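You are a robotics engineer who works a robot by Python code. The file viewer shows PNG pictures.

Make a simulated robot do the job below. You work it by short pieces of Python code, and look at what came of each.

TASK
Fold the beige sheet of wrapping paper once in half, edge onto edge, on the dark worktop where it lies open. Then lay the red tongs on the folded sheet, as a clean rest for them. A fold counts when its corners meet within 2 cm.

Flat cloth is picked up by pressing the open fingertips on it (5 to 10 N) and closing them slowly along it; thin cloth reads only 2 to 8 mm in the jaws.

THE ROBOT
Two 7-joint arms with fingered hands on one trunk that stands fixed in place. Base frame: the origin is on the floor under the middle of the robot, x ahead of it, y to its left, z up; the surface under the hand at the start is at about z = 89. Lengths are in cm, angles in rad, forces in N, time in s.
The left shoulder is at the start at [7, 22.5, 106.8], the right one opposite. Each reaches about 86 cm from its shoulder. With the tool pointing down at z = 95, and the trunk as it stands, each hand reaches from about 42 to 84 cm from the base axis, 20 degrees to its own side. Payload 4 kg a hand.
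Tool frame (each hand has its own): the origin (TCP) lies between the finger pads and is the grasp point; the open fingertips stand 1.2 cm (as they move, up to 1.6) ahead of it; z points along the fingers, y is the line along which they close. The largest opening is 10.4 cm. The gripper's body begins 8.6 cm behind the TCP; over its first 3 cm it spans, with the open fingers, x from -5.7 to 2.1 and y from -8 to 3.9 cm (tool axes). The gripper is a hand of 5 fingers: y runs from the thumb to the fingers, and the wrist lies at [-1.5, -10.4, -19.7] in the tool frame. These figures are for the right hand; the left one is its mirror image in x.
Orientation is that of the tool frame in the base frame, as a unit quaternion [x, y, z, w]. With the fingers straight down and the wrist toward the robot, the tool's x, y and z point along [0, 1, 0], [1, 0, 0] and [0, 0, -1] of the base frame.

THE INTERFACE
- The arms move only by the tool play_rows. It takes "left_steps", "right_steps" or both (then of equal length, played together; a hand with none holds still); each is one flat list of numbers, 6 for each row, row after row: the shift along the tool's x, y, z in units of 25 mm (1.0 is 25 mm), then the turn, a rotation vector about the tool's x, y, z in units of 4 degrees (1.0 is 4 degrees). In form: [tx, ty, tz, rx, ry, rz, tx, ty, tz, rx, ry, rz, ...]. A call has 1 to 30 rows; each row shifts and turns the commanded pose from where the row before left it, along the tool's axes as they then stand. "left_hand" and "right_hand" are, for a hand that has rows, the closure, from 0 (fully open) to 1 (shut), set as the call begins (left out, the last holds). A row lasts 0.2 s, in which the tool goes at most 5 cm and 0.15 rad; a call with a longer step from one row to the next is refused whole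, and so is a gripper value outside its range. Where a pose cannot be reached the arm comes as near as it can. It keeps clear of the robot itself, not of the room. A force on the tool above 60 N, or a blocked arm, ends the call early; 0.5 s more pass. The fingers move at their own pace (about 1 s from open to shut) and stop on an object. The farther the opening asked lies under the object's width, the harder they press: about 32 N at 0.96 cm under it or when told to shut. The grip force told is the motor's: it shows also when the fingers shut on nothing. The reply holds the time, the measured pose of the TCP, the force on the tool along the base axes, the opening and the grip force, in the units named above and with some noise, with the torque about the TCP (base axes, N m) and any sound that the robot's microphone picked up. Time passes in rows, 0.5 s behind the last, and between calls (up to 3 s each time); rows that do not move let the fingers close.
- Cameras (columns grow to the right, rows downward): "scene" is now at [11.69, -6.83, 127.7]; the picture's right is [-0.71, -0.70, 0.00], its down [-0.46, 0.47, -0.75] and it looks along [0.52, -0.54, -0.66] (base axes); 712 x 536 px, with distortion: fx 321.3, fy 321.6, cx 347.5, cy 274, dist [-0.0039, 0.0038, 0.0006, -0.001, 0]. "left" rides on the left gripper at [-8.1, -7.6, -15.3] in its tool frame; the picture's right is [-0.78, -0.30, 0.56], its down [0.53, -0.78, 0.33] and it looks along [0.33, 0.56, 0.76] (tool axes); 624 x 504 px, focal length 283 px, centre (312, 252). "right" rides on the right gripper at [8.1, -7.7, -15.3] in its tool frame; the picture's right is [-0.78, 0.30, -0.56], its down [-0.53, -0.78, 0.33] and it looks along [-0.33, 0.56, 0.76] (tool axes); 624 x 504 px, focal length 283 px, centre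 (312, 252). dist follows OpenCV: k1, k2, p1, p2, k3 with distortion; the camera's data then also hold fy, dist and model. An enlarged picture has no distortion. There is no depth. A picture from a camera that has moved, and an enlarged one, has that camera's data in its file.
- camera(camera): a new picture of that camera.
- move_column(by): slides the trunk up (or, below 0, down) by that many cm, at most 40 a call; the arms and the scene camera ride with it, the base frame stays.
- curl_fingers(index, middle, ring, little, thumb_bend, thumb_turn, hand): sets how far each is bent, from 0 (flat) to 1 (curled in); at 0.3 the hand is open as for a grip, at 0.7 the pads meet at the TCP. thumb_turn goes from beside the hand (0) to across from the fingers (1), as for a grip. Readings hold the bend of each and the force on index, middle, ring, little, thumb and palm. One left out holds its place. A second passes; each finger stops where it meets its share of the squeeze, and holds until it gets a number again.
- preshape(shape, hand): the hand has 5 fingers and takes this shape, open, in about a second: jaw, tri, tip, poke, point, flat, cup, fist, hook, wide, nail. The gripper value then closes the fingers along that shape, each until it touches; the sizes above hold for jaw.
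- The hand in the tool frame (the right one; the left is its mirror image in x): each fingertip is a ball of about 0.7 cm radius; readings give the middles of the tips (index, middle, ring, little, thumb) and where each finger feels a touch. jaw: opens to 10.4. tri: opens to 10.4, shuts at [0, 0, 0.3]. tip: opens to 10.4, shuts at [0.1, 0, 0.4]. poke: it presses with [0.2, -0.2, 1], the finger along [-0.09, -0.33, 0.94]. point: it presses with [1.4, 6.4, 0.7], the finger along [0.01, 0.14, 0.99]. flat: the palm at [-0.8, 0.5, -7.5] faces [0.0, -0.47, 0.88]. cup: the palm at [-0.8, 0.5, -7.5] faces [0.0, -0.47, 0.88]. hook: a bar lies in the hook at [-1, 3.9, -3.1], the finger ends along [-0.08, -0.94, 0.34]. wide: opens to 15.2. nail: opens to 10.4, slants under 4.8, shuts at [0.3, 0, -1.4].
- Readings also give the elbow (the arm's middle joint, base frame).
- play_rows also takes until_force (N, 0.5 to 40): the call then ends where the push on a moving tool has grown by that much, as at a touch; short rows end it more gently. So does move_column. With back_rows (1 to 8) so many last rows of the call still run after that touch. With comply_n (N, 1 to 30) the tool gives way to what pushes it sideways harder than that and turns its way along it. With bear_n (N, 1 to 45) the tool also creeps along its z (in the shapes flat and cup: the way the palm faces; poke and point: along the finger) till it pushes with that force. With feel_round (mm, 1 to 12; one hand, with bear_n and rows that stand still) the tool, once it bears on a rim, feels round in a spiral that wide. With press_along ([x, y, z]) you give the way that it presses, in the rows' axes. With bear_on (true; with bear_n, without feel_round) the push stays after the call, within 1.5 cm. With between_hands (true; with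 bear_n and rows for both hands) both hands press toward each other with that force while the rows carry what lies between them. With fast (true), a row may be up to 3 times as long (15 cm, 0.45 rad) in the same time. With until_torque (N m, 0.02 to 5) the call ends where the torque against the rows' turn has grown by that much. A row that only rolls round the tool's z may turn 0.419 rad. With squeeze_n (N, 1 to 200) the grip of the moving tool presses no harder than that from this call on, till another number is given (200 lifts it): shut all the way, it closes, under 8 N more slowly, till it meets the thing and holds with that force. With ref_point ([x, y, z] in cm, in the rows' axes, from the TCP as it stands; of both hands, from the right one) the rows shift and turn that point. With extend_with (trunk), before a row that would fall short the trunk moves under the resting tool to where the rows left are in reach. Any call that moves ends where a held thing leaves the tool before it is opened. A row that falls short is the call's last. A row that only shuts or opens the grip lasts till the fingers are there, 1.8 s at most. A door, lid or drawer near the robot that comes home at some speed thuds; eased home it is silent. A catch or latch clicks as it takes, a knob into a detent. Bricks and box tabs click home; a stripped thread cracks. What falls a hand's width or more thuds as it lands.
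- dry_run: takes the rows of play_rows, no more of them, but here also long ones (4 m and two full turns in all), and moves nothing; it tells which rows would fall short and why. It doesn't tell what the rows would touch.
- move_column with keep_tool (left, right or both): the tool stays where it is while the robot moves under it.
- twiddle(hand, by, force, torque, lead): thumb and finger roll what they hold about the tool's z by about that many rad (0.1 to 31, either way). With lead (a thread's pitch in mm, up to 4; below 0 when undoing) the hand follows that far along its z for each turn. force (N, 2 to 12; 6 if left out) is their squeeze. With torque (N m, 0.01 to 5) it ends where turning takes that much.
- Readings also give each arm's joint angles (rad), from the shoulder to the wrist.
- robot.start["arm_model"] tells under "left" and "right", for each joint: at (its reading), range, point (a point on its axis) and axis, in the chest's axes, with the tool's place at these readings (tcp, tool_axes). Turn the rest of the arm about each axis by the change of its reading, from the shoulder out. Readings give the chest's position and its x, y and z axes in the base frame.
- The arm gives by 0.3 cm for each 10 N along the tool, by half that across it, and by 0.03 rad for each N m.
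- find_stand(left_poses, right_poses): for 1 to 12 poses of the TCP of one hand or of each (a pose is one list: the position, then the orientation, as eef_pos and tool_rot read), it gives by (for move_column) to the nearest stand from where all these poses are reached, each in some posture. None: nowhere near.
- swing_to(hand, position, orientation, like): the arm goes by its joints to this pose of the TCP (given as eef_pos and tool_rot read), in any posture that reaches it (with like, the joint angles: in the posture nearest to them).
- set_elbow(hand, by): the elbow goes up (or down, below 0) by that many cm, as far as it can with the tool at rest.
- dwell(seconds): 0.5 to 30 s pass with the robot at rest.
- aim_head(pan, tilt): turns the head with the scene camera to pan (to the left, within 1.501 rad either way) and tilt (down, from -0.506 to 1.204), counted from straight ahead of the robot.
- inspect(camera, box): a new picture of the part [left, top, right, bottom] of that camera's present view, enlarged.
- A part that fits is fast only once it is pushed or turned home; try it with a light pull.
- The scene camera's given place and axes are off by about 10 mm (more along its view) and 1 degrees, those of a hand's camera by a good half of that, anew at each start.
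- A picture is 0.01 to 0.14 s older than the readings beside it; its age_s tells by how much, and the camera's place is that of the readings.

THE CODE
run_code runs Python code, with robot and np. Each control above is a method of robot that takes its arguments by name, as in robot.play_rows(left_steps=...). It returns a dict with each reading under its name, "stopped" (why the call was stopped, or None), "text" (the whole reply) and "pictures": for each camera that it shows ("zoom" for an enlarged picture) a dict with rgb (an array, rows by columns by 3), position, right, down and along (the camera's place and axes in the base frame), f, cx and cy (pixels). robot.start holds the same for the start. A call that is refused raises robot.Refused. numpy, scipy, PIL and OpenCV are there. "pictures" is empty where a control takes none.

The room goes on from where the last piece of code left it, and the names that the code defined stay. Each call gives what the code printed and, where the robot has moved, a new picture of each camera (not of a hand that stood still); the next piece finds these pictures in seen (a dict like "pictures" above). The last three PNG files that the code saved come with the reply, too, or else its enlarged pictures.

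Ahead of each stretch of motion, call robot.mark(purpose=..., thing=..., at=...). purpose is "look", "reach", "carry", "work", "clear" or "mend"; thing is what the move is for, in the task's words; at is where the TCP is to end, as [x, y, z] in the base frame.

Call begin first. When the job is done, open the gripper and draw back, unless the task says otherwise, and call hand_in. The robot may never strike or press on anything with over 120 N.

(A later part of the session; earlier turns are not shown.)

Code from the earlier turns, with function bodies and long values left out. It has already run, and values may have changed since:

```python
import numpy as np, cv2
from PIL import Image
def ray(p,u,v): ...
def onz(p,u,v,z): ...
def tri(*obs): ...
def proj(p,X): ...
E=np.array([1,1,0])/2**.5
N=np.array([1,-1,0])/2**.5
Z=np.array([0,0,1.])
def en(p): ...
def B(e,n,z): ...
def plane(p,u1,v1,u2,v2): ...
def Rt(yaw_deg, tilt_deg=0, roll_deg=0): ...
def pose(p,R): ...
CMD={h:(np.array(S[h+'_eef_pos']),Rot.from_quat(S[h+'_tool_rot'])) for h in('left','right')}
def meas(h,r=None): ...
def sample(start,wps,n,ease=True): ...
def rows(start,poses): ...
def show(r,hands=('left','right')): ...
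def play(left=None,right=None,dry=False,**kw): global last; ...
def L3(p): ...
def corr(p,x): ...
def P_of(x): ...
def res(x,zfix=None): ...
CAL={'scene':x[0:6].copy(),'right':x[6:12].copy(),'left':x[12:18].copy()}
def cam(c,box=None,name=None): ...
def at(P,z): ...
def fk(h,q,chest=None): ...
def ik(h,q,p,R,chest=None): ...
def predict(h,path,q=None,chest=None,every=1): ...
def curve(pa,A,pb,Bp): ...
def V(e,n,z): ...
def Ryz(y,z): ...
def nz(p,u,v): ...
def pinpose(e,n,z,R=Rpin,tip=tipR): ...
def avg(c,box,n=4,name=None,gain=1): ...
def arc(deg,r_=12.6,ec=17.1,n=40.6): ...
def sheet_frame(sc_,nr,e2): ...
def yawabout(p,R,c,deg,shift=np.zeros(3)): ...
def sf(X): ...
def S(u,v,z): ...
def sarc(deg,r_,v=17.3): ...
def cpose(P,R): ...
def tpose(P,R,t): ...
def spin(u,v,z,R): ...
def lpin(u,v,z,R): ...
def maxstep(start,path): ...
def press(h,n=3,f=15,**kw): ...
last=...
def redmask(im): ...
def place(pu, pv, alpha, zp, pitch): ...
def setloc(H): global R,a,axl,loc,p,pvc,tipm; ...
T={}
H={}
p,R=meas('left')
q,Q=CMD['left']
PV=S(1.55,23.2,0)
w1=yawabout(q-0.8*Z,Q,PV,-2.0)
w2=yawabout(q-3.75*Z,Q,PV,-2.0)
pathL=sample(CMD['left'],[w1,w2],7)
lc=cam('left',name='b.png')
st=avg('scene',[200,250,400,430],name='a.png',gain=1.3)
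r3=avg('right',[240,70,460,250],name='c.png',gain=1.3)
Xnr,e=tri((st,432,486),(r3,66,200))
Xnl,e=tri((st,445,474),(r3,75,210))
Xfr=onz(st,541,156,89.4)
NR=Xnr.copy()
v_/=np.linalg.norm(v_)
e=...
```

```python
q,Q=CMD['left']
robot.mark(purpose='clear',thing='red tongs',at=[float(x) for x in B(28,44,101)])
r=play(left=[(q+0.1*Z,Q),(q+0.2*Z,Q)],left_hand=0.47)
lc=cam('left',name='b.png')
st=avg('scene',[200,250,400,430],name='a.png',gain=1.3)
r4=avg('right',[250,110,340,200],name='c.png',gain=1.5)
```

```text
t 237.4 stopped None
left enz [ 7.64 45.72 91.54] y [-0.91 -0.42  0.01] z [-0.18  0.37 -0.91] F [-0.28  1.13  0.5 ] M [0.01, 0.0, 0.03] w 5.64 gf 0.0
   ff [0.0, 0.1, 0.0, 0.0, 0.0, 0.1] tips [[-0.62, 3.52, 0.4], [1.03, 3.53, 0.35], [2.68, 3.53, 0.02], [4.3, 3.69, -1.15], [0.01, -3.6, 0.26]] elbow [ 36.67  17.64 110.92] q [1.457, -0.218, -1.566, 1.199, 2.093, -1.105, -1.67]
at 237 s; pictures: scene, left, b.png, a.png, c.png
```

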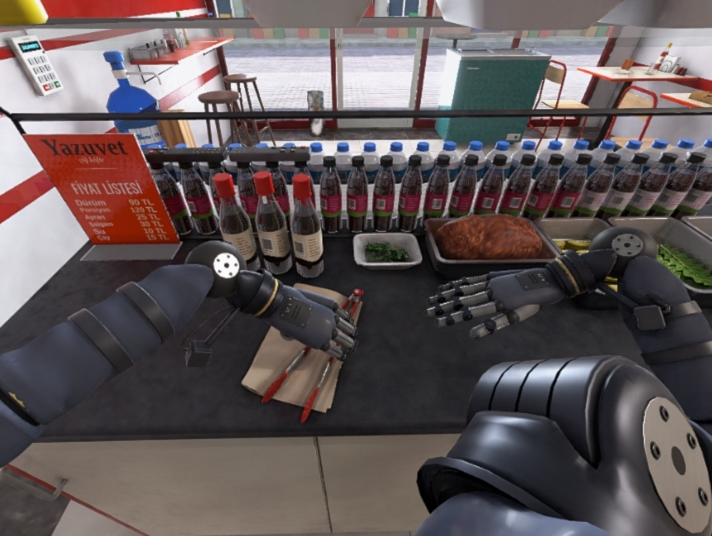

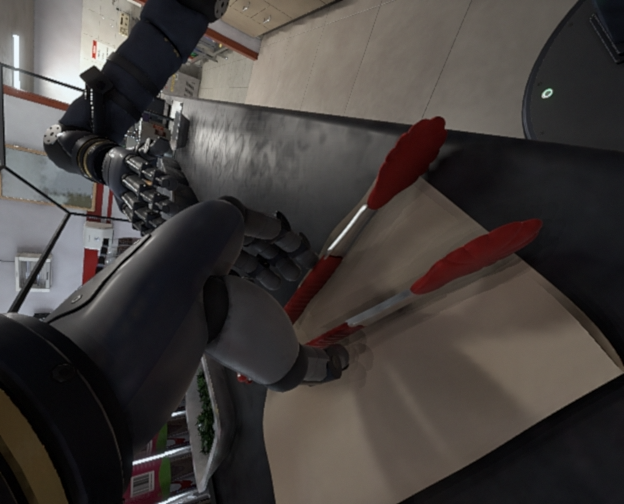

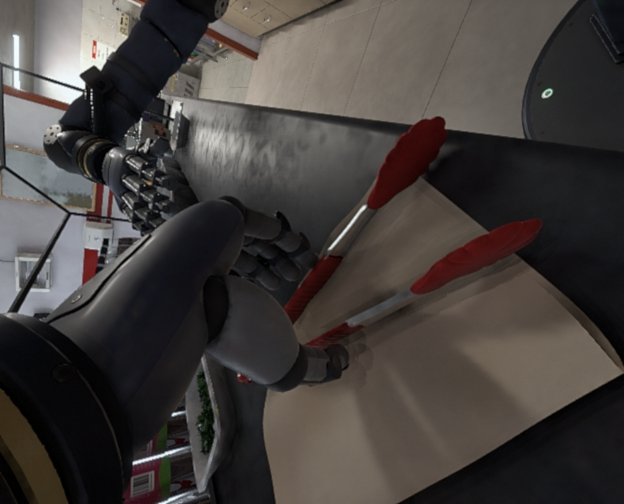

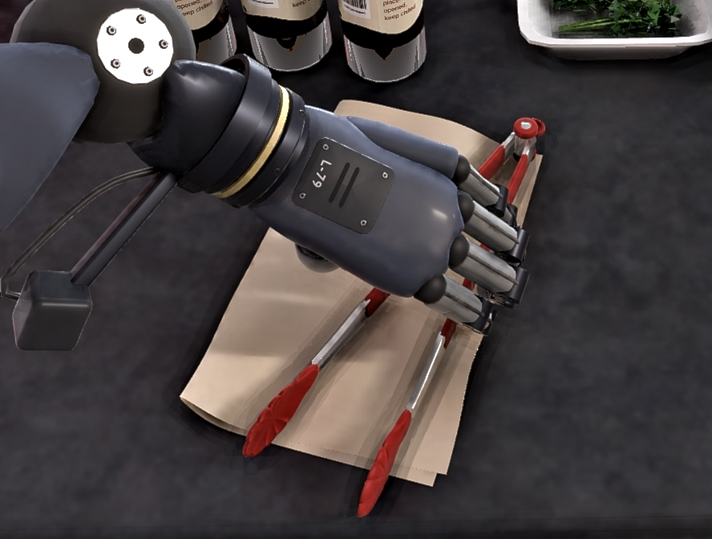

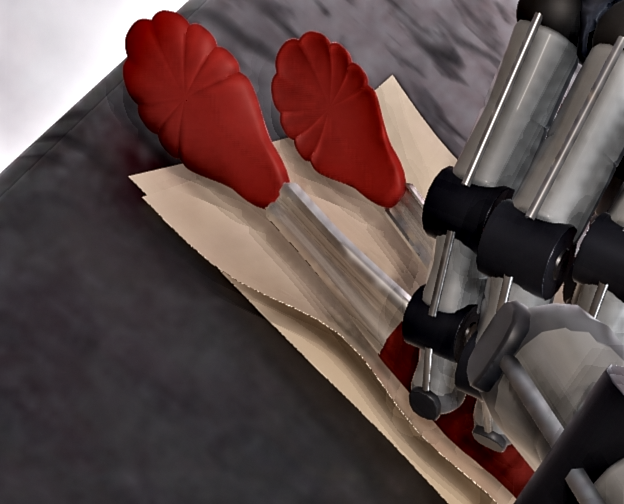

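```python
q,Q=CMD['left']
clr=(B(24,42,101),Rt(-85,5,12))
pathL=sample(CMD['left'],[(q+4.5*Z,Q),(q+B(3,-1,8.3),Q),clr],11)
print(maxstep(CMD['left'],pathL));predict('left',pathL,every=5)
robot.mark(purpose='clear',thing='red tongs',at=[float(x) for x in clr[0]])
r=play(left=pathL)
lc=cam('left',name='b.png')
st=avg('scene',[200,250,400,430],name='a.png',gain=1.3)
r4=avg('right',[250,110,340,200],name='c.png',gain=1.5)
```

```text
(np.float64(2.7910607530598086), np.float64(0.12300136730600673))
0 elbow [ 36.74  17.81 111.36] wrist [ 20.01  43.98 111.26] q [ 1.48 -0.22 -1.55  1.2   2.1  -1.12 -1.66] err 0.000
5 elbow [ 40.93  15.18 115.31] wrist [ 25.82  42.08 118.9 ] q [ 1.59 -0.07 -1.45  1.29  2.18 -1.23 -1.59] err 0.000
10 elbow [ 46.7    9.35 116.75] wrist [ 35.84  38.31 119.62] q [ 1.64  0.18 -1.51  1.39  2.21 -1.15 -1.22] err 0.000
t 240.0 stopped None
left enz [ 24.15  42.02 101.01] y [-0.99  0.08  0.08] z [-0.06  0.21 -0.97] F [0.35 0.35 0.5 ] M [-0.02, 0.01, 0.0] w 5.64 gf 0.1
   ff [0.1, 0.1, 0.0, 0.0, 0.0, 0.1] tips [[-0.62, 3.52, 0.4], [1.03, 3.53, 0.35], [2.68, 3.53, 0.02], [4.3, 3.69, -1.15], [0.01, -3.6, 0.26]] elbow [ 46.68   9.42 117.38] q [1.646, 0.18, -1.52, 1.384, 2.213, -1.145, -1.236]
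at 240 s; pictures: scene, left, b.png, a.png, c.png
```

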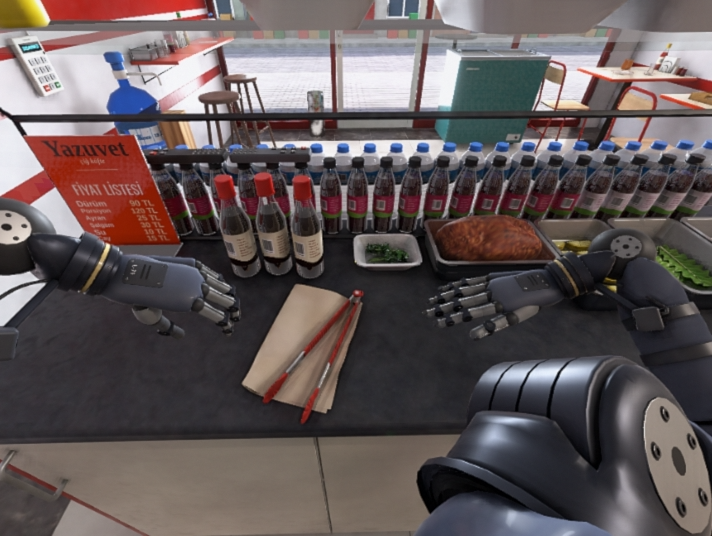

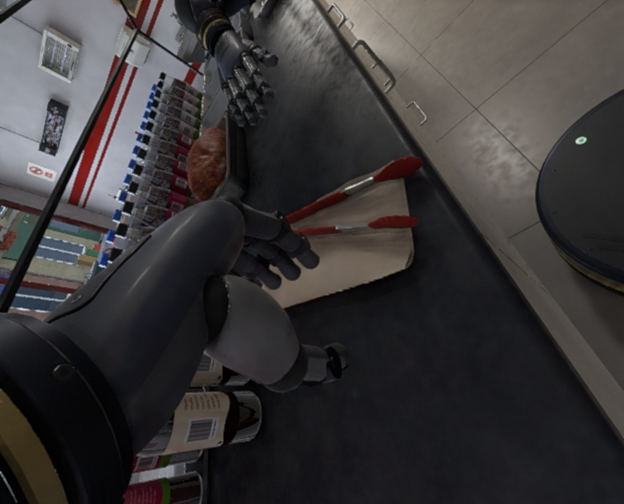

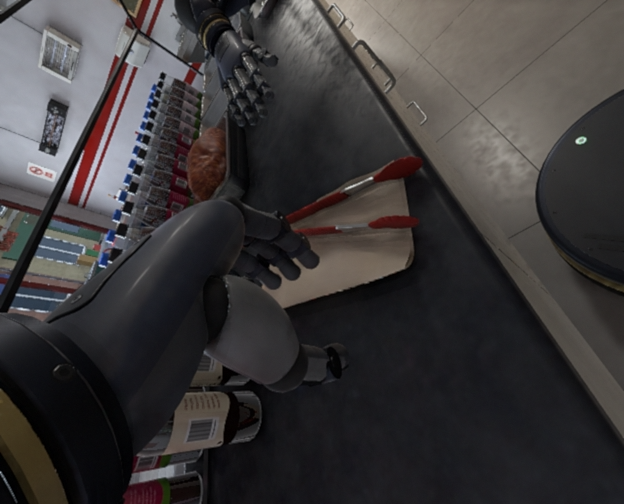

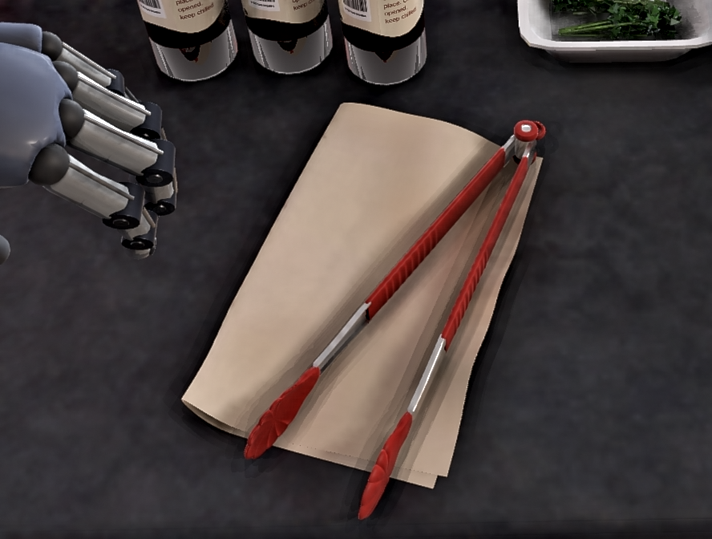

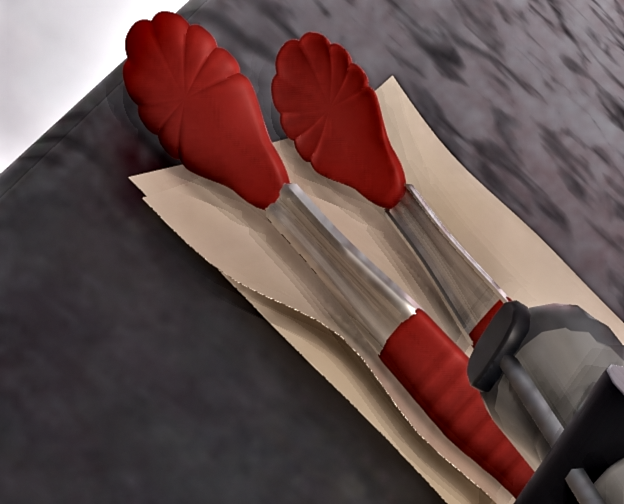

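```python
sP=avg('scene',[325,275,375,325],name='a.png',gain=1.5)
s3=avg('scene',[255,365,350,435],name='b.png',gain=1.5)
l3=avg('left',[360,145,440,245],name='c.png',gain=1.5)
```

```text
at 240 s; pictures: a.png, b.png, c.png
```

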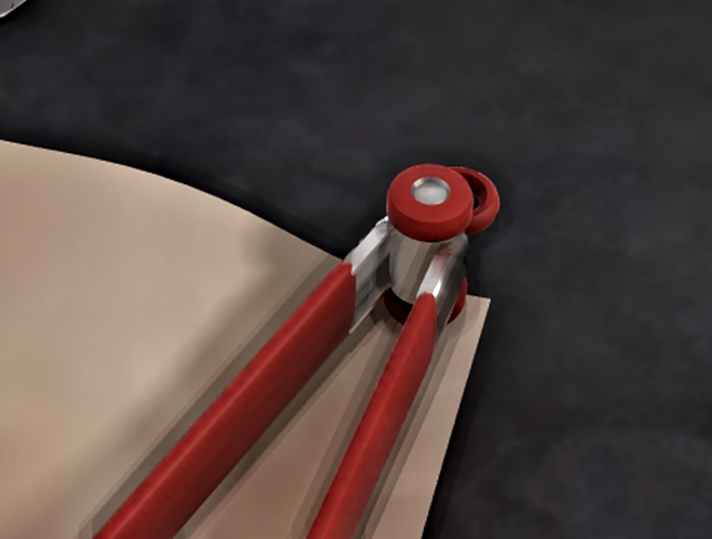

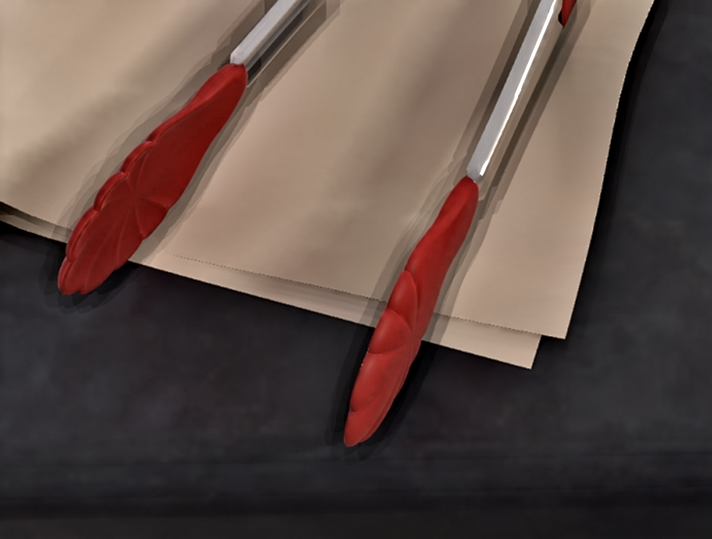

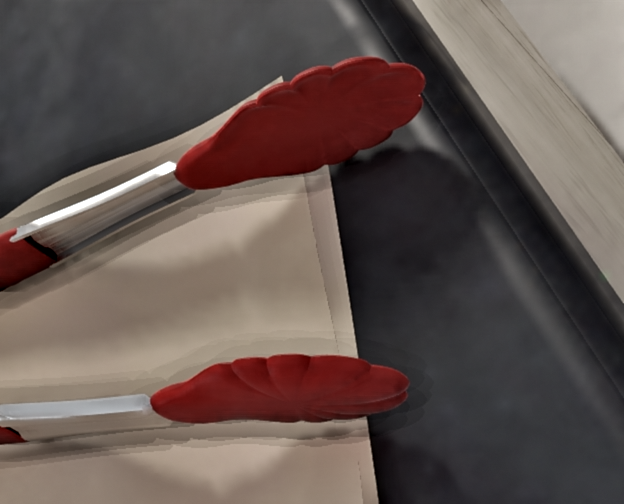

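```python
Xnr,e=tri((s3,531,369),(r4,128,176));print('NR',en(Xnr),e)
Xnl,e=tri((s3,566,339),(r4,142,198),(l3,282,76));print('NL',en(Xnl),e,np.linalg.norm(Xnl-Xnr))
Xfl=onz(sP,490,298,89.4);print('FL',en(Xfl),np.linalg.norm(Xfl-Xnl))
NR=Xnr.copy();NR[2]=89.15
e2=onz(r4,440,497,89.15);print(en(e2))
A1=onz(s3,10,226,89.15);u_=A1-NR;u_[2]=0;u_/=np.linalg.norm(u_);v_=np.cross(u_,Z);NR[2]=89.3
print('yaw',np.degrees(np.arctan2(v_@E,v_@N)),'NL',sf(Xnl),'FL',sf(Xfl),'edge',sf(e2),'FR px',proj(sP,S(0,23.45,-0.15)))
for nm,obs in [('tf',[(s3,350,445),(l3,425,82),(r4,133,25)]),('tn',[(s3,66,291),(l3,409,385)]),('nf',[(s3,473,178),(l3,176,168)]),('nn',[(s3,237,63),(l3,150,400)])]:
    X,e=tri(*obs);T[nm]=X;print(nm,sf(X),e)
print('pv',[sf(onz(sP,430,190,z)) for z in (92.1,92.4,92.7)])
d0=T['tf']-T['nf'];d0[2]=0;d0/=np.linalg.norm(d0);nr_=np.cross(Z,d0)
for px in [(250,184),(300,174),(335,164),(357,152),(385,138)]:
    o,d=ray(l3,*px);X=o+d*((T['nf']-o)@nr_)/(d@nr_);print(px,sf(X))
for px in [(265,208),(220,183),(185,165),(165,155),(150,125)]:
    o,d=ray(r4,*px);X=o+d*((T['nf']-o)@nr_)/(d@nr_);print(px,sf(X))
```

```text
NR [ 7.03 35.38 89.01] [0.06, 0.06]
NL [ 6.3  35.96 89.16] [0.05, 0.09, 0.07] 0.9473322240417524
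FL [ 0.42 57.9  89.4 ] 22.710496622273187
[ 3.76 45.49 89.15]
yaw -16.321651200474783 NL [-0.54  0.76 -0.14] FL [-0.01 23.47  0.1 ] edge [-0.3  10.62 -0.15] FR px [488.64 307.38]
tf [ 2.67 -2.91  1.27] [0.08, 0.1, 0.08]
tn [ 9.19 -1.59  1.34] [0.01, 0.01]
nf [2.04 2.66 1.77] [0.02, 0.02]
nn [7.69 3.68 2.06] [0.02, 0.02]
pv [array([ 1.15, 23.32,  2.8 ]), array([ 1.08, 23.02,  3.1 ]), array([ 1.01, 22.73,  3.4 ])]
(250, 184) [2.14 1.79 0.2 ]
(300, 174) [ 2.26  0.73 -0.15]
(335, 164) [ 2.35 -0.04 -0.29]
(357, 152) [ 2.41 -0.62 -0.18]
(385, 138) [ 2.49 -1.32 -0.09]
(265, 208) [2.06 2.46 0.76]
(220, 183) [2.21 1.16 0.3 ]
(185, 165) [ 2.32  0.15 -0.09]
(165, 155) [ 2.39 -0.42 -0.33]
(150, 125) [ 2.47 -1.18 -0.09]
at 240 s; pictures: none, as the robot has not moved
```

```python
def bright(c,box,name,n=12,g=0.55):
    ps=[robot.inspect(camera=c,box=box)['pictures']['zoom'] for i in range(n)]
    m=np.mean([p['rgb'].astype(float) for p in ps],0)
    Image.fromarray((255*np.clip(m/170,0,1)**g).astype(np.uint8)).save(name);return corr(ps[0],CAL[c])
zl=bright('left',[388,158,428,190],'a.png')
zr=bright('right',[258,118,298,150],'b.png')
zs=bright('scene',[292,395,332,427],'c.png')
```

```text
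at 240 s; pictures: a.png, b.png, c.png
```

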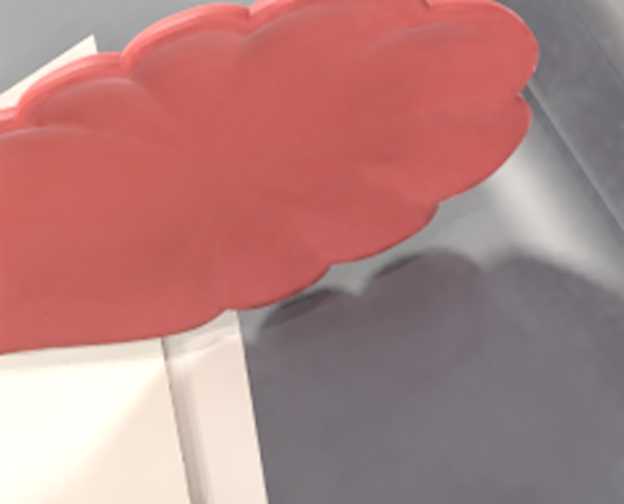

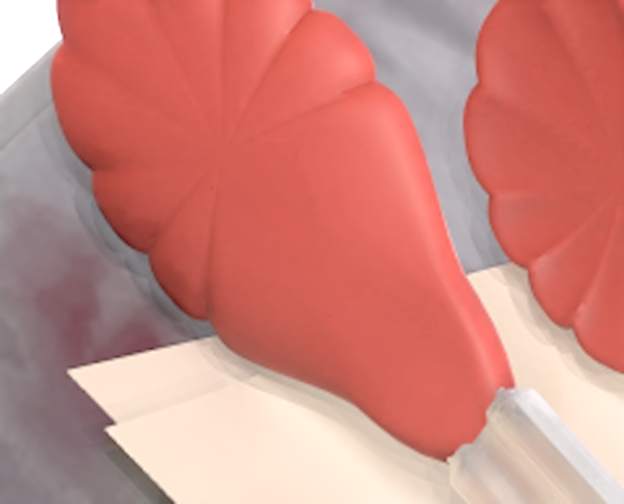

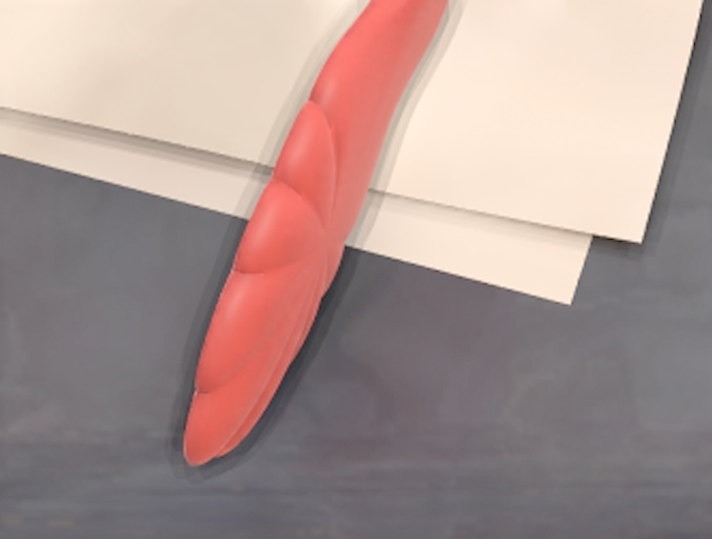

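```python
print('cap rim',sf(onz(sP,415,325,89.35)),'far edge',sf(onz(sP,470,294,89.3)))
CMD['left']=meas('left');CMD['right']=meas('right')
th=np.array(last['left_fingertips'][4])
Rn=Rt(-22,25,0)
pre=tpose(S(9.5,-3.2,1.3),Rn,th)
pathL=sample(CMD['left'],[(pre[0]+B(1.5,-1,4),Rt(-30,22,2)),pre],14)
Rp=Rt(95,19)
tipM=np.array(last['right_fingertips'][1])
pin=(S(0.35,2.4,0.75)-Rp.apply(tipM),Rp)
pathR=sample(CMD['right'],[(pin[0]+B(-1.2,0,3.5),Rp),pin],14)
print(maxstep(CMD['left'],pathL),maxstep(CMD['right'],pathR))
print(robot.dry_run(left_steps=rows(CMD['left'],pathL),right_steps=rows(CMD['right'],pathR))['text'])
predict('left',pathL,every=7);predict('right',pathR,every=7)
print([sf(pin[0]+Rp.apply(t)) for t in last['right_fingertips']])
for q,Q in pathL[5::2]: print([sf(q+Q.apply(last['left_fingertips'][i])) for i in (0,2,4)])
```

```text
cap rim [ 1.19 22.47  0.05] far edge [ 0.39 23.56  0.  ]
(np.float64(1.7422962089046696), np.float64(0.10762882230708078)) (np.float64(2.109981733629174), np.float64(0.008023233734633586))
every row is in reach
left fingertips at the last pose, as now bent (base frame): [[38.7, -19.0, 93.5], [40.3, -18.4, 93.5], [41.7, -17.6, 93.9], [43.1, -16.7, 95.0], [36.8, -12.8, 90.6]]
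right fingertips at the last pose, as now bent (base frame): [[28.9, -21.3, 90.4], [31.4, -21.9, 90.2], [32.5, -24.1, 90.3], [32.6, -27.4, 90.8], [24.0, -22.9, 91.2]]
0 elbow [ 47.15   8.75 117.21] wrist [ 35.63  37.5  119.51] q [ 1.65  0.2  -1.53  1.43  2.21 -1.1  -1.18] err 0.000
7 elbow [ 47.75   3.75 126.7 ] wrist [ 29.63  25.79 114.42] q [ 1.99  0.32 -2.01  2.    1.54 -0.2   0.21] err 0.000
13 elbow [ 49.48   4.92 110.45] wrist [ 23.92  21.96 105.82] q [ 1.45  0.33 -1.77  2.14  0.38 -0.72  1.19] err 0.000
0 elbow [-38.73  18.85  96.63] wrist [-33.64  46.72 109.37] q [-0.88  0.53  1.38  2.12  2.07 -1.67 -1.09] err 0.000
7 elbow [-36.55  16.14  94.06] wrist [-22.6   41.19 106.02] q [-0.84  0.41  1.09  2.47  1.87 -1.45 -0.94] err 0.000
13 elbow [-34.66  14.92  92.18] wrist [-18.84  40.45 100.08] q [-0.8   0.35  0.81  2.45  1.63 -1.35 -1.02] err 0.000
[array([-1.48,  0.72,  0.98]), array([0.35, 2.4 , 0.75]), array([0.33, 4.77, 0.92]), array([-1.21,  7.68,  1.36]), array([-6.64, -0.37,  1.86])]
[array([10.71,  1.5 , 10.98]), array([13.27,  3.44, 11.81]), array([15.7 , -3.4 ,  9.52])]
[array([ 9.64,  1.44, 10.01]), array([12.59,  2.82, 10.7 ]), array([13.47, -4.28,  8.07])]
[array([9.07, 1.59, 8.69]), array([12.24,  2.43,  9.22]), array([11.75, -4.6 ,  6.33])]
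[array([8.7 , 2.19, 6.72]), array([11.97,  2.6 ,  7.13]), array([10.48, -4.2 ,  4.05])]
[array([8.23, 3.22, 4.18]), array([11.53,  3.39,  4.53]), array([ 9.5, -3.2,  1.3])]
at 240 s; pictures: scene
```

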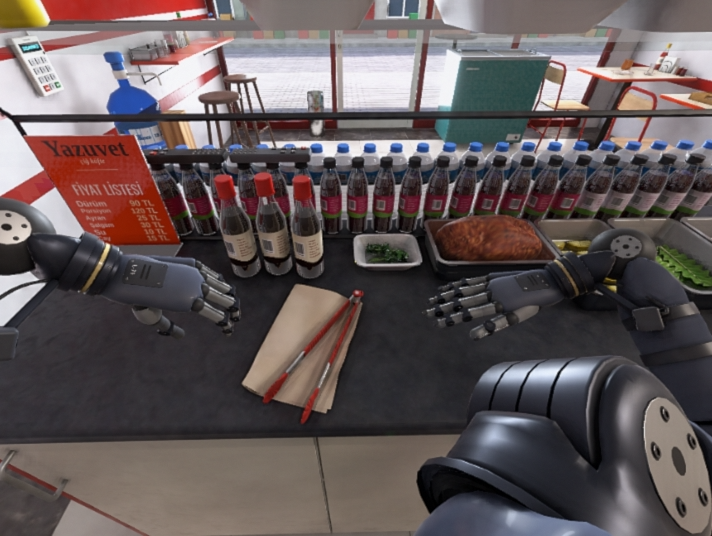

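```python
robot.mark(purpose='mend',thing='red tongs',at=[float(x) for x in pre[0]])
r=play(left=pathL,right=pathR)
if not r['stopped']:
    r=press('right',4,7,bear_on=True)
p,R=meas('right');print([sf(p+R.apply(t)) for t in last['right_fingertips']])
p,R=meas('left');print('thumb',sf(p+R.apply(last['left_fingertips'][4])))
st=avg('scene',[200,250,400,430],name='a.png',gain=1.3)
s3=avg('scene',[255,365,350,435],name='b.png',gain=1.5)
lc=cam('left',name='c.png')
```

```text
t 244.0 stopped None
left enz [15.76 38.09 92.44] y [-0.34  0.84  0.42] z [-0.16  0.39 -0.91] F [-0.42  0.28  0.3 ] M [-0.01, -0.02, -0.01] w 5.64 gf 0.1
   ff [0.1, 0.1, 0.0, 0.0, 0.1, 0.1] tips [[-0.62, 3.52, 0.4], [1.03, 3.53, 0.35], [2.68, 3.53, 0.02], [4.3, 3.69, -1.15], [0.01, -3.6, 0.26]] elbow [ 49.47   4.5  108.52] q [1.375, 0.342, -1.695, 2.14, 0.421, -0.749, 1.073]
right enz [-2.89 37.53 84.95] y [ 0.94 -0.08  0.32] z [ 0.32 -0.03 -0.95] F [ 0.35  0.07 -0.3 ] M [0.0, -0.01, 0.01] w 0.0 gf 0.2
   ff [0.1, 0.0, 0.0, 0.1, 0.1, 0.0] tips [[1.16, 9.6, -2.45], [-1.07, 10.56, -1.88], [-3.27, 9.78, -2.33], [-5.42, 7.57, -3.55], [4.05, 5.72, -4.72]] elbow [-34.16  14.76  92.24] q [-0.791, 0.339, 0.81, 2.442, 1.628, -1.358, -1.025]
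t 245.1 stopped None
right enz [-2.86 37.63 84.14] y [ 0.94 -0.08  0.33] z [ 0.33 -0.03 -0.94] F [-1.06  0.35  1.9 ] M [0.21, -0.2, 0.01] w 0.0 gf 0.0
   ff [0.0, 0.1, 0.0, 0.0, 0.0, 0.0] tips [[1.16, 9.6, -2.45], [-1.08, 10.83, -2.16], [-3.26, 9.84, -2.41], [-5.42, 7.57, -3.55], [4.05, 5.72, -4.72]] elbow [-34.37  14.25  91.98] q [-0.794, 0.323, 0.792, 2.426, 1.62, -1.351, -1.056]
[array([-1.6 ,  0.86,  0.33]), array([0.39, 2.49, 0.46]), array([0.23, 4.89, 0.36]), array([-1.33,  7.82,  0.68]), array([-6.76, -0.22,  1.2 ])]
thumb [ 9.47 -3.01  1.39]
at 245 s; pictures: scene, right, left, a.png, b.png, c.png
```

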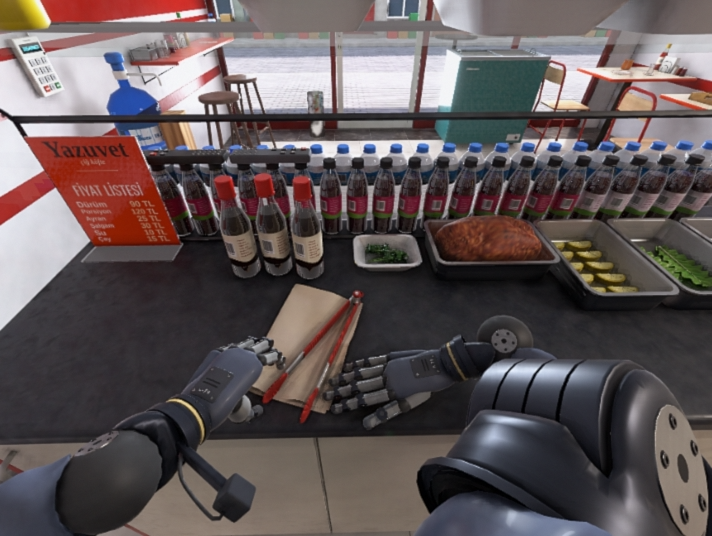

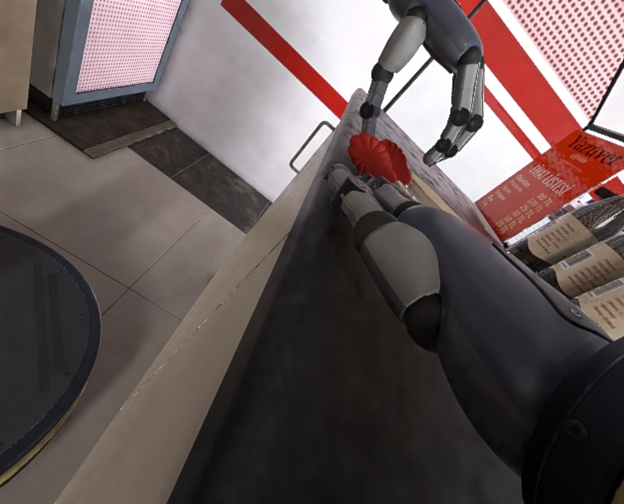

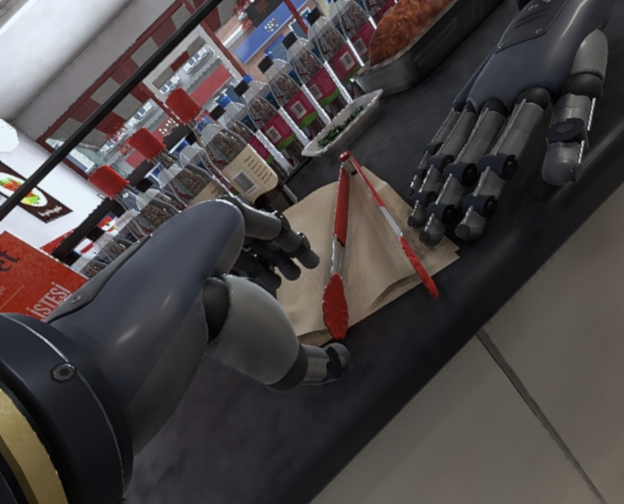

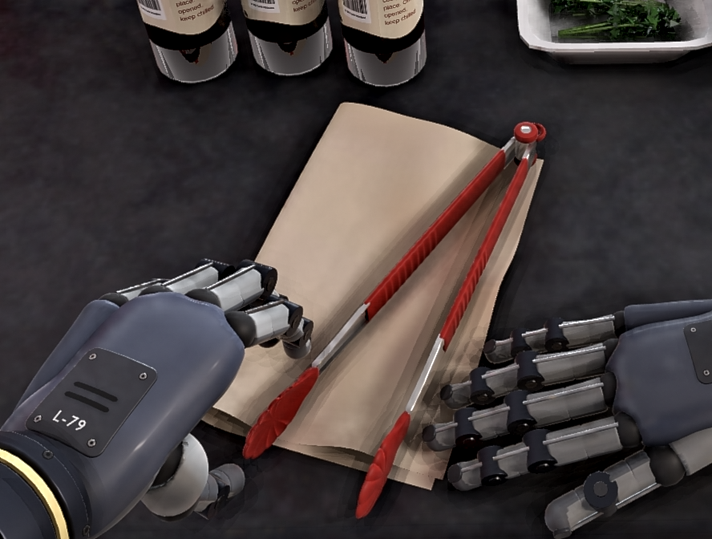

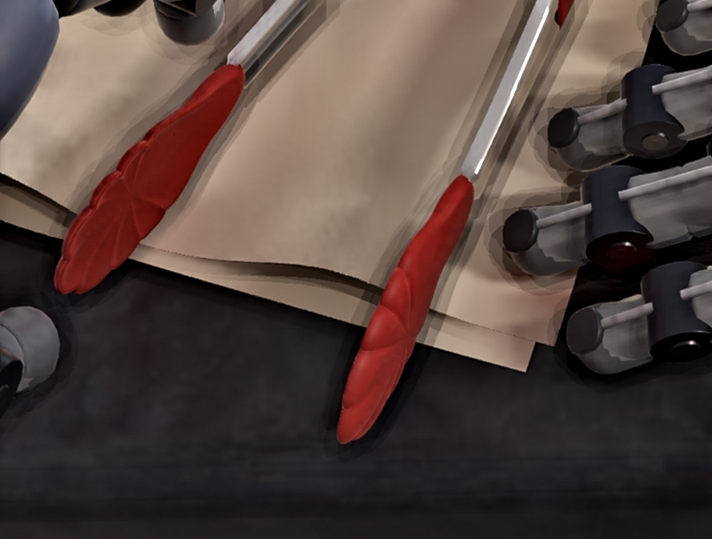

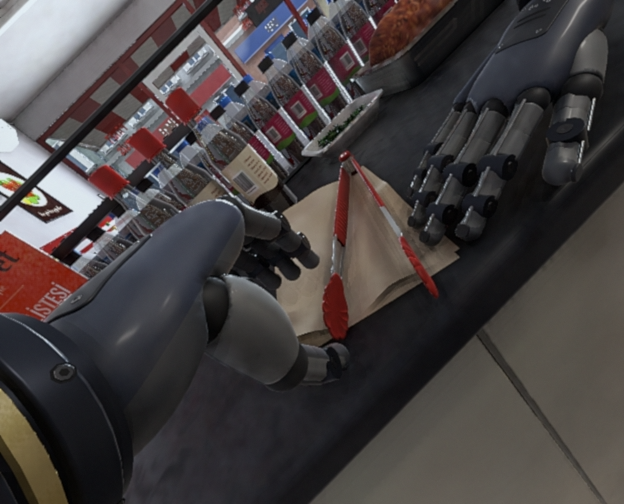

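```python
CMD['left']=meas('left');q,Q=CMD['left']
dv=(-0.15*u_+v_);dv/=np.linalg.norm(dv)
pathL=[(q+dv*s,Q) for s in (0.15,0.4,0.65,0.9,1.15,1.35,1.45)]
robot.mark(purpose='mend',thing='red tongs',at=[float(x) for x in pathL[-1][0]])
r=play(left=pathL);show(r,['right'])
s3=avg('scene',[255,365,350,435],name='b.png',gain=1.5)
sP=avg('scene',[325,275,375,325],name='a.png',gain=1.5)
zl=bright('left',[395,225,475,305],'c.png',n=6)
```

```text
t 247.0 stopped None
left enz [15.13 39.27 92.32] y [-0.34  0.84  0.42] z [-0.16  0.39 -0.91] F [ 0.28 -0.28 -1.3 ] M [0.01, 0.04, -0.01] w 5.53 gf 0.1
   ff [0.1, 0.0, 0.0, 0.0, 0.6, 0.0] tips [[-0.62, 3.52, 0.4], [1.03, 3.53, 0.35], [2.68, 3.53, 0.02], [4.3, 3.69, -1.15], [0.05, -3.58, 0.27]] elbow [ 48.66   5.81 108.22] q [1.372, 0.302, -1.691, 2.093, 0.429, -0.745, 1.068]
t 247.0 stopped None
right enz [-2.76 37.54 83.99] y [ 0.93 -0.08  0.35] z [ 0.35 -0.03 -0.94] F [-1.27  0.71  7.2 ] M [0.48, -0.56, -0.01] w 0.0 gf 0.0
   ff [0.1, 0.0, 0.0, 0.0, 0.0, 0.0] tips [[1.2, 9.77, -2.49], [-1.07, 10.71, -2.07], [-3.26, 9.84, -2.41], [-5.42, 7.57, -3.55], [4.05, 5.72, -4.72]] elbow [-33.81  14.18  92.08] q [-0.794, 0.311, 0.789, 2.416, 1.632, -1.346, -1.084]
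at 247 s; pictures: scene, left, b.png, a.png, c.png
```

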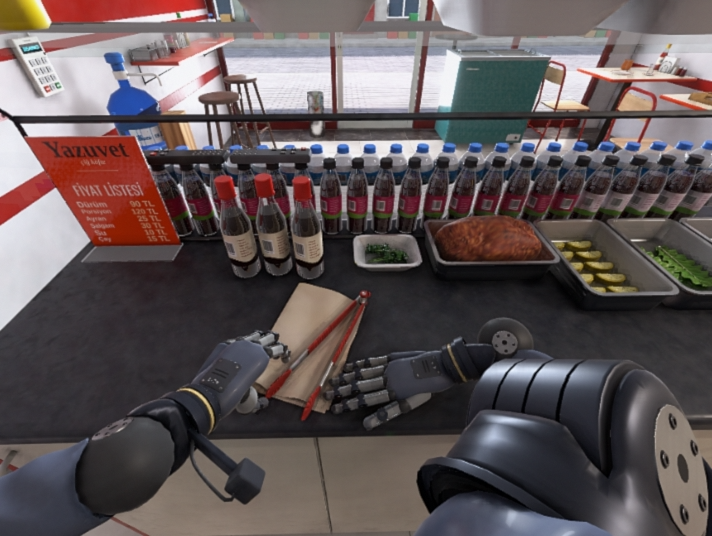

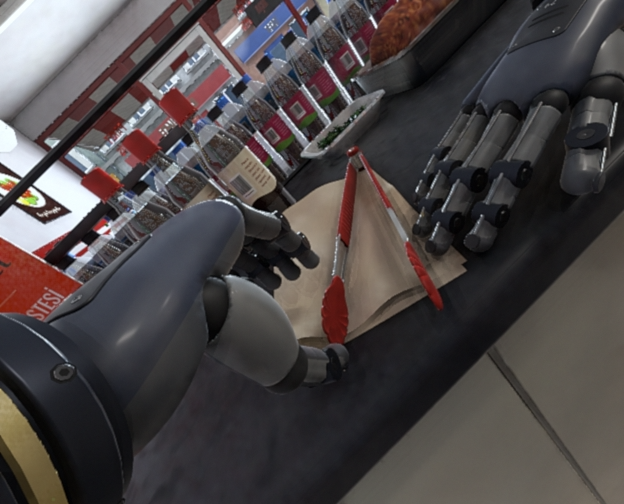

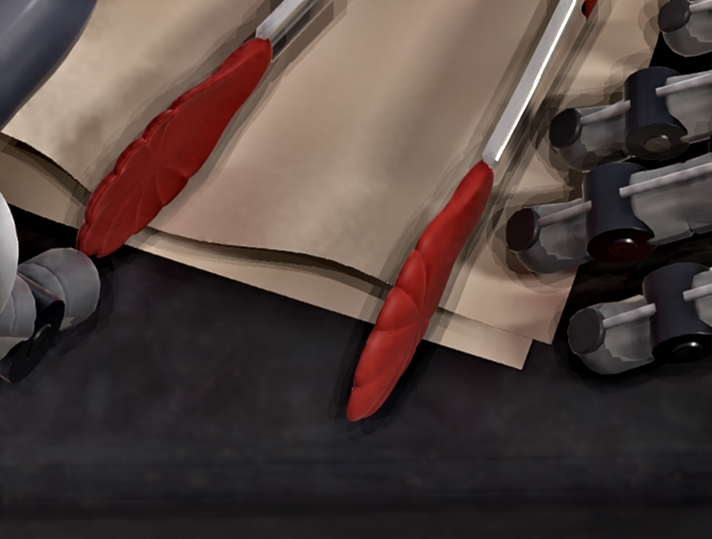

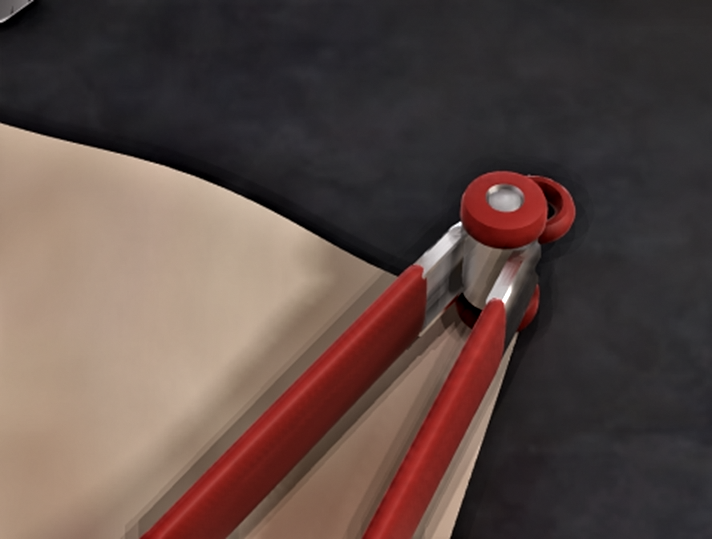

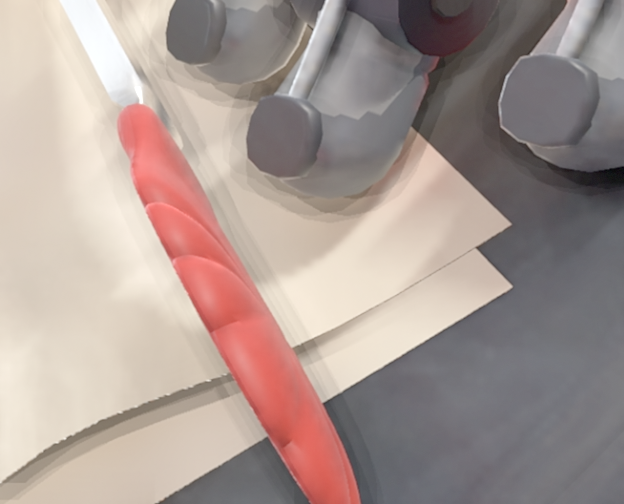

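```python
NR=onz(s3,523,369,89.05);A1=onz(s3,130,247,89.05);u_=A1-NR;u_/=np.linalg.norm(u_);v_=np.cross(u_,Z);NR[2]=89.3
print(en(NR),'yaw',np.degrees(np.arctan2(v_@E,v_@N)))
print('tf',sf(onz(s3,357,420,90.57)),'tn',sf(onz(s3,90,254,90.64)),'NL',sf(onz(s3,549,343,89.2)))
print('pv',sf(onz(sP,505,198,92.15)),'cap rim',sf(onz(sP,490,334,89.35)),'far edge',sf(onz(sP,400,276,89.5)),'right edge',sf(onz(sP,514,342,89.3)),sf(onz(sP,453,537,89.5)))
zr=bright('right',[335,120,415,200],'b.png',n=6)
```

```text
[ 7.21 35.47 89.3 ] yaw -18.182888808883742
tf [ 2.39 -2.53  1.27] tn [ 8.9  -1.05  1.34] NL [-0.35  0.6  -0.1 ]
pv [ 0.35 23.53  2.85] cap rim [ 0.34 22.71  0.05] far edge [ 2.33 23.52  0.2 ] right edge [-0.13 22.69  0.  ] [-0.36 17.7   0.2 ]
at 247 s; pictures: b.png
```

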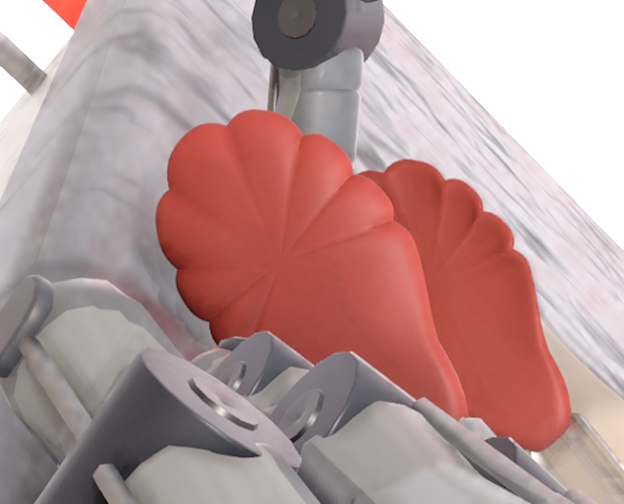

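```python
CMD['left']=meas('left');q,Q=CMD['left'];th=np.array(last['left_fingertips'][4])
t0=sf(q+Q.apply(th));print(t0)
Rn2=Rt(-22,30,0)
wps=[tpose(S(t0[0]-0.3,t0[1]-1.0,1.35),Q,th),tpose(S(5.5,-3.9,1.35),Rn2,th),tpose(S(2.5,-4.0,1.3),Rn2,th)]
pathL=sample(CMD['left'],wps,7)
push=[tpose(S(2.45,v,1.3),Rn2,th) for v in (-3.75,-3.45,-3.15,-2.92,-2.8)]
txt=robot.dry_run(left_steps=rows(CMD['left'],pathL+push))['text'];print(txt)
if txt.startswith('every'):
    robot.mark(purpose='mend',thing='red tongs',at=[float(x) for x in push[-1][0]])
    r=play(left=pathL+push);show(r,['right'])
    p,R=meas('left');print('thumb',sf(p+R.apply(last['left_fingertips'][4])))
    s3=avg('scene',[255,365,350,435],name='b.png',gain=1.5)
    sP=avg('scene',[325,275,375,325],name='a.png',gain=1.5)
    lc=cam('left',name='c.png')
```

```text
[ 8.97 -1.99  1.26]
every row is in reach
left fingertips at the last pose, as now bent (base frame): [[33.0, -22.4, 94.1], [34.6, -21.7, 94.1], [36.0, -20.9, 94.4], [37.3, -19.8, 95.6], [31.1, -16.4, 90.6]]
t 250.6 stopped None
left enz [ 9.16 36.41 92.78] y [-0.32  0.81  0.5 ] z [-0.19  0.46 -0.87] F [ 0.49 -1.06  0.3 ] M [0.0, 0.06, -0.02] w 5.56 gf 0.0
   ff [0.1, 0.1, 0.1, 0.0, 0.8, 0.0] tips [[-0.62, 3.52, 0.4], [1.03, 3.53, 0.35], [2.68, 3.53, 0.02], [4.3, 3.69, -1.15], [-0.03, -3.59, 0.33]] elbow [ 46.01   7.33 103.04] q [1.225, 0.211, -1.67, 2.218, 0.19, -0.951, 1.164]
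t 250.6 stopped None
right enz [-2.62 37.46 84.21] y [ 0.93 -0.08  0.35] z [ 0.35 -0.03 -0.94] F [0.57 0.85 7.6 ] M [0.53, -0.54, -0.11] w 0.0 gf 0.0
   ff [0.0, 0.1, 0.0, 0.1, 0.0, 0.1] tips [[1.2, 9.77, -2.49], [-1.12, 10.57, -1.91], [-3.19, 9.65, -2.34], [-5.42, 7.57, -3.55], [4.05, 5.72, -4.72]] elbow [-33.97  13.94  91.74] q [-0.794, 0.316, 0.799, 2.423, 1.641, -1.347, -1.072]
thumb [ 2.29 -2.66  1.4 ]
at 251 s; pictures: scene, left, b.png, a.png, c.png
```

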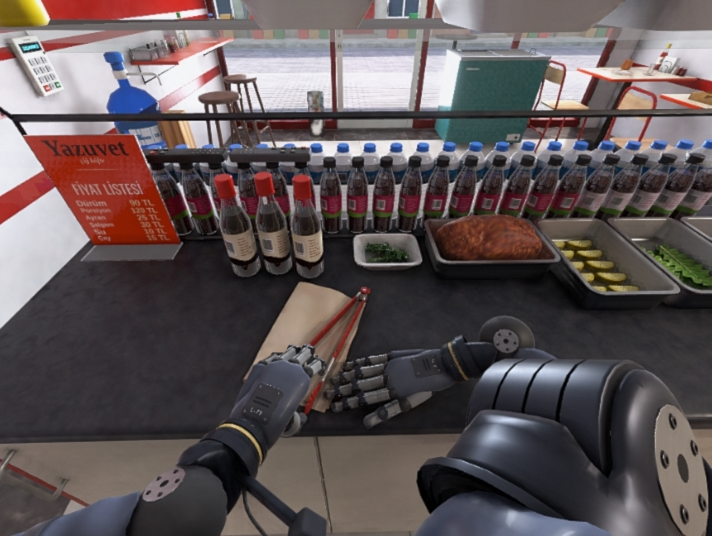

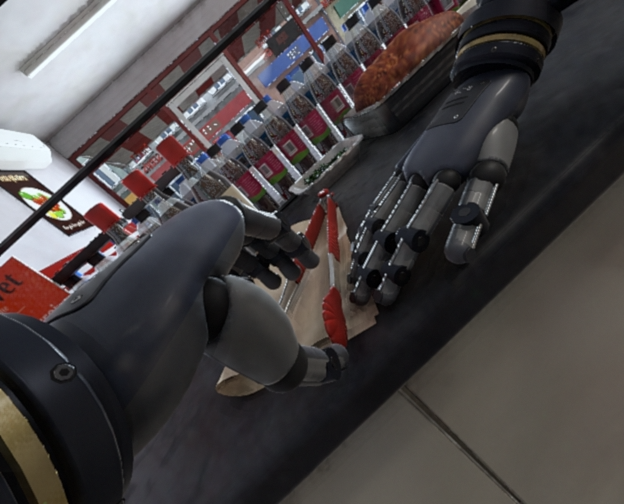

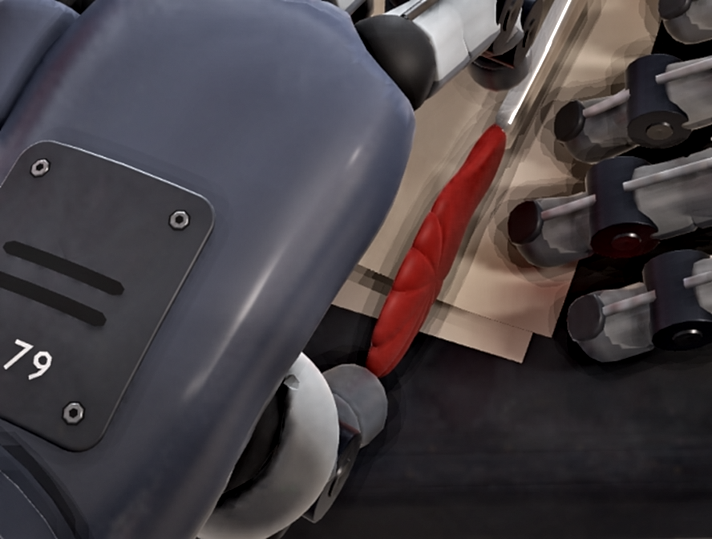

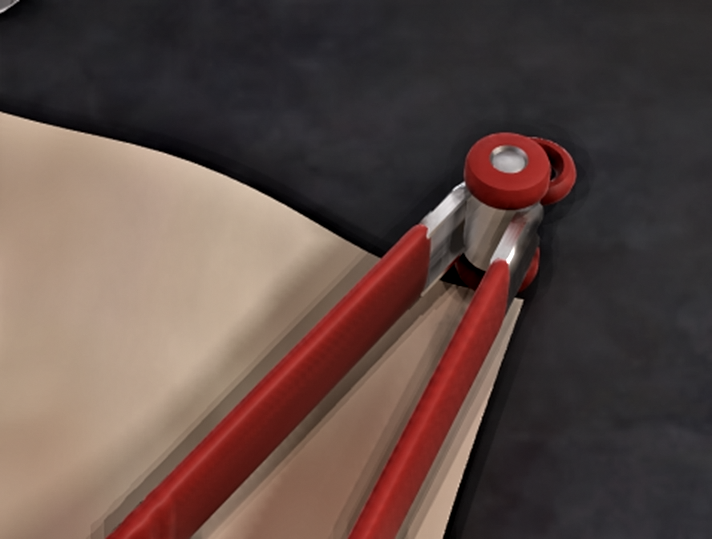

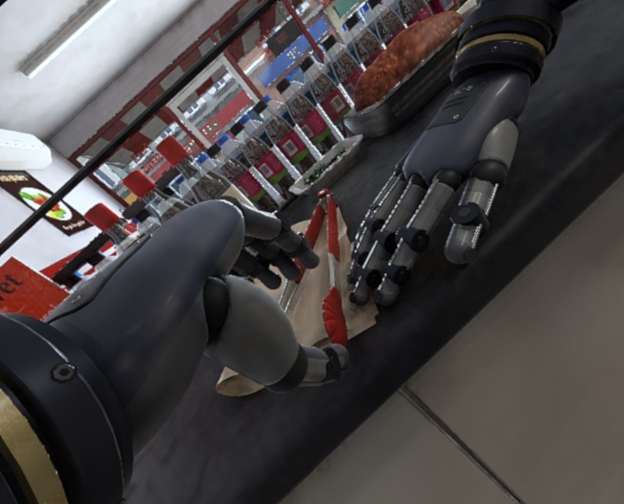

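```python
zs=bright('scene',[346,282,376,312],'a.png',n=12)
zl=bright('left',[305,180,350,225],'b.png',n=12)
NR=onz(s3,522,362,89.05);NR[2]=89.3
print('tf',sf(onz(s3,380,376,90.6)),'NL',sf(onz(s3,553,336,89.2)))
print('pv',[sf(onz(sP,508,159,z)) for z in (91.9,92.15)],'FL',sf(onz(sP,522,299,89.3)),'edge',sf(onz(sP,447,283,89.3)))
```

```text
tf [ 2.21 -1.74  1.3 ] NL [-0.45  0.62 -0.1 ]
pv [array([ 0.55, 24.51,  2.6 ]), array([ 0.49, 24.26,  2.85])] FL [-0.06 23.54  0.  ] edge [ 1.4  23.53  0.  ]
at 251 s; pictures: a.png, b.png
```

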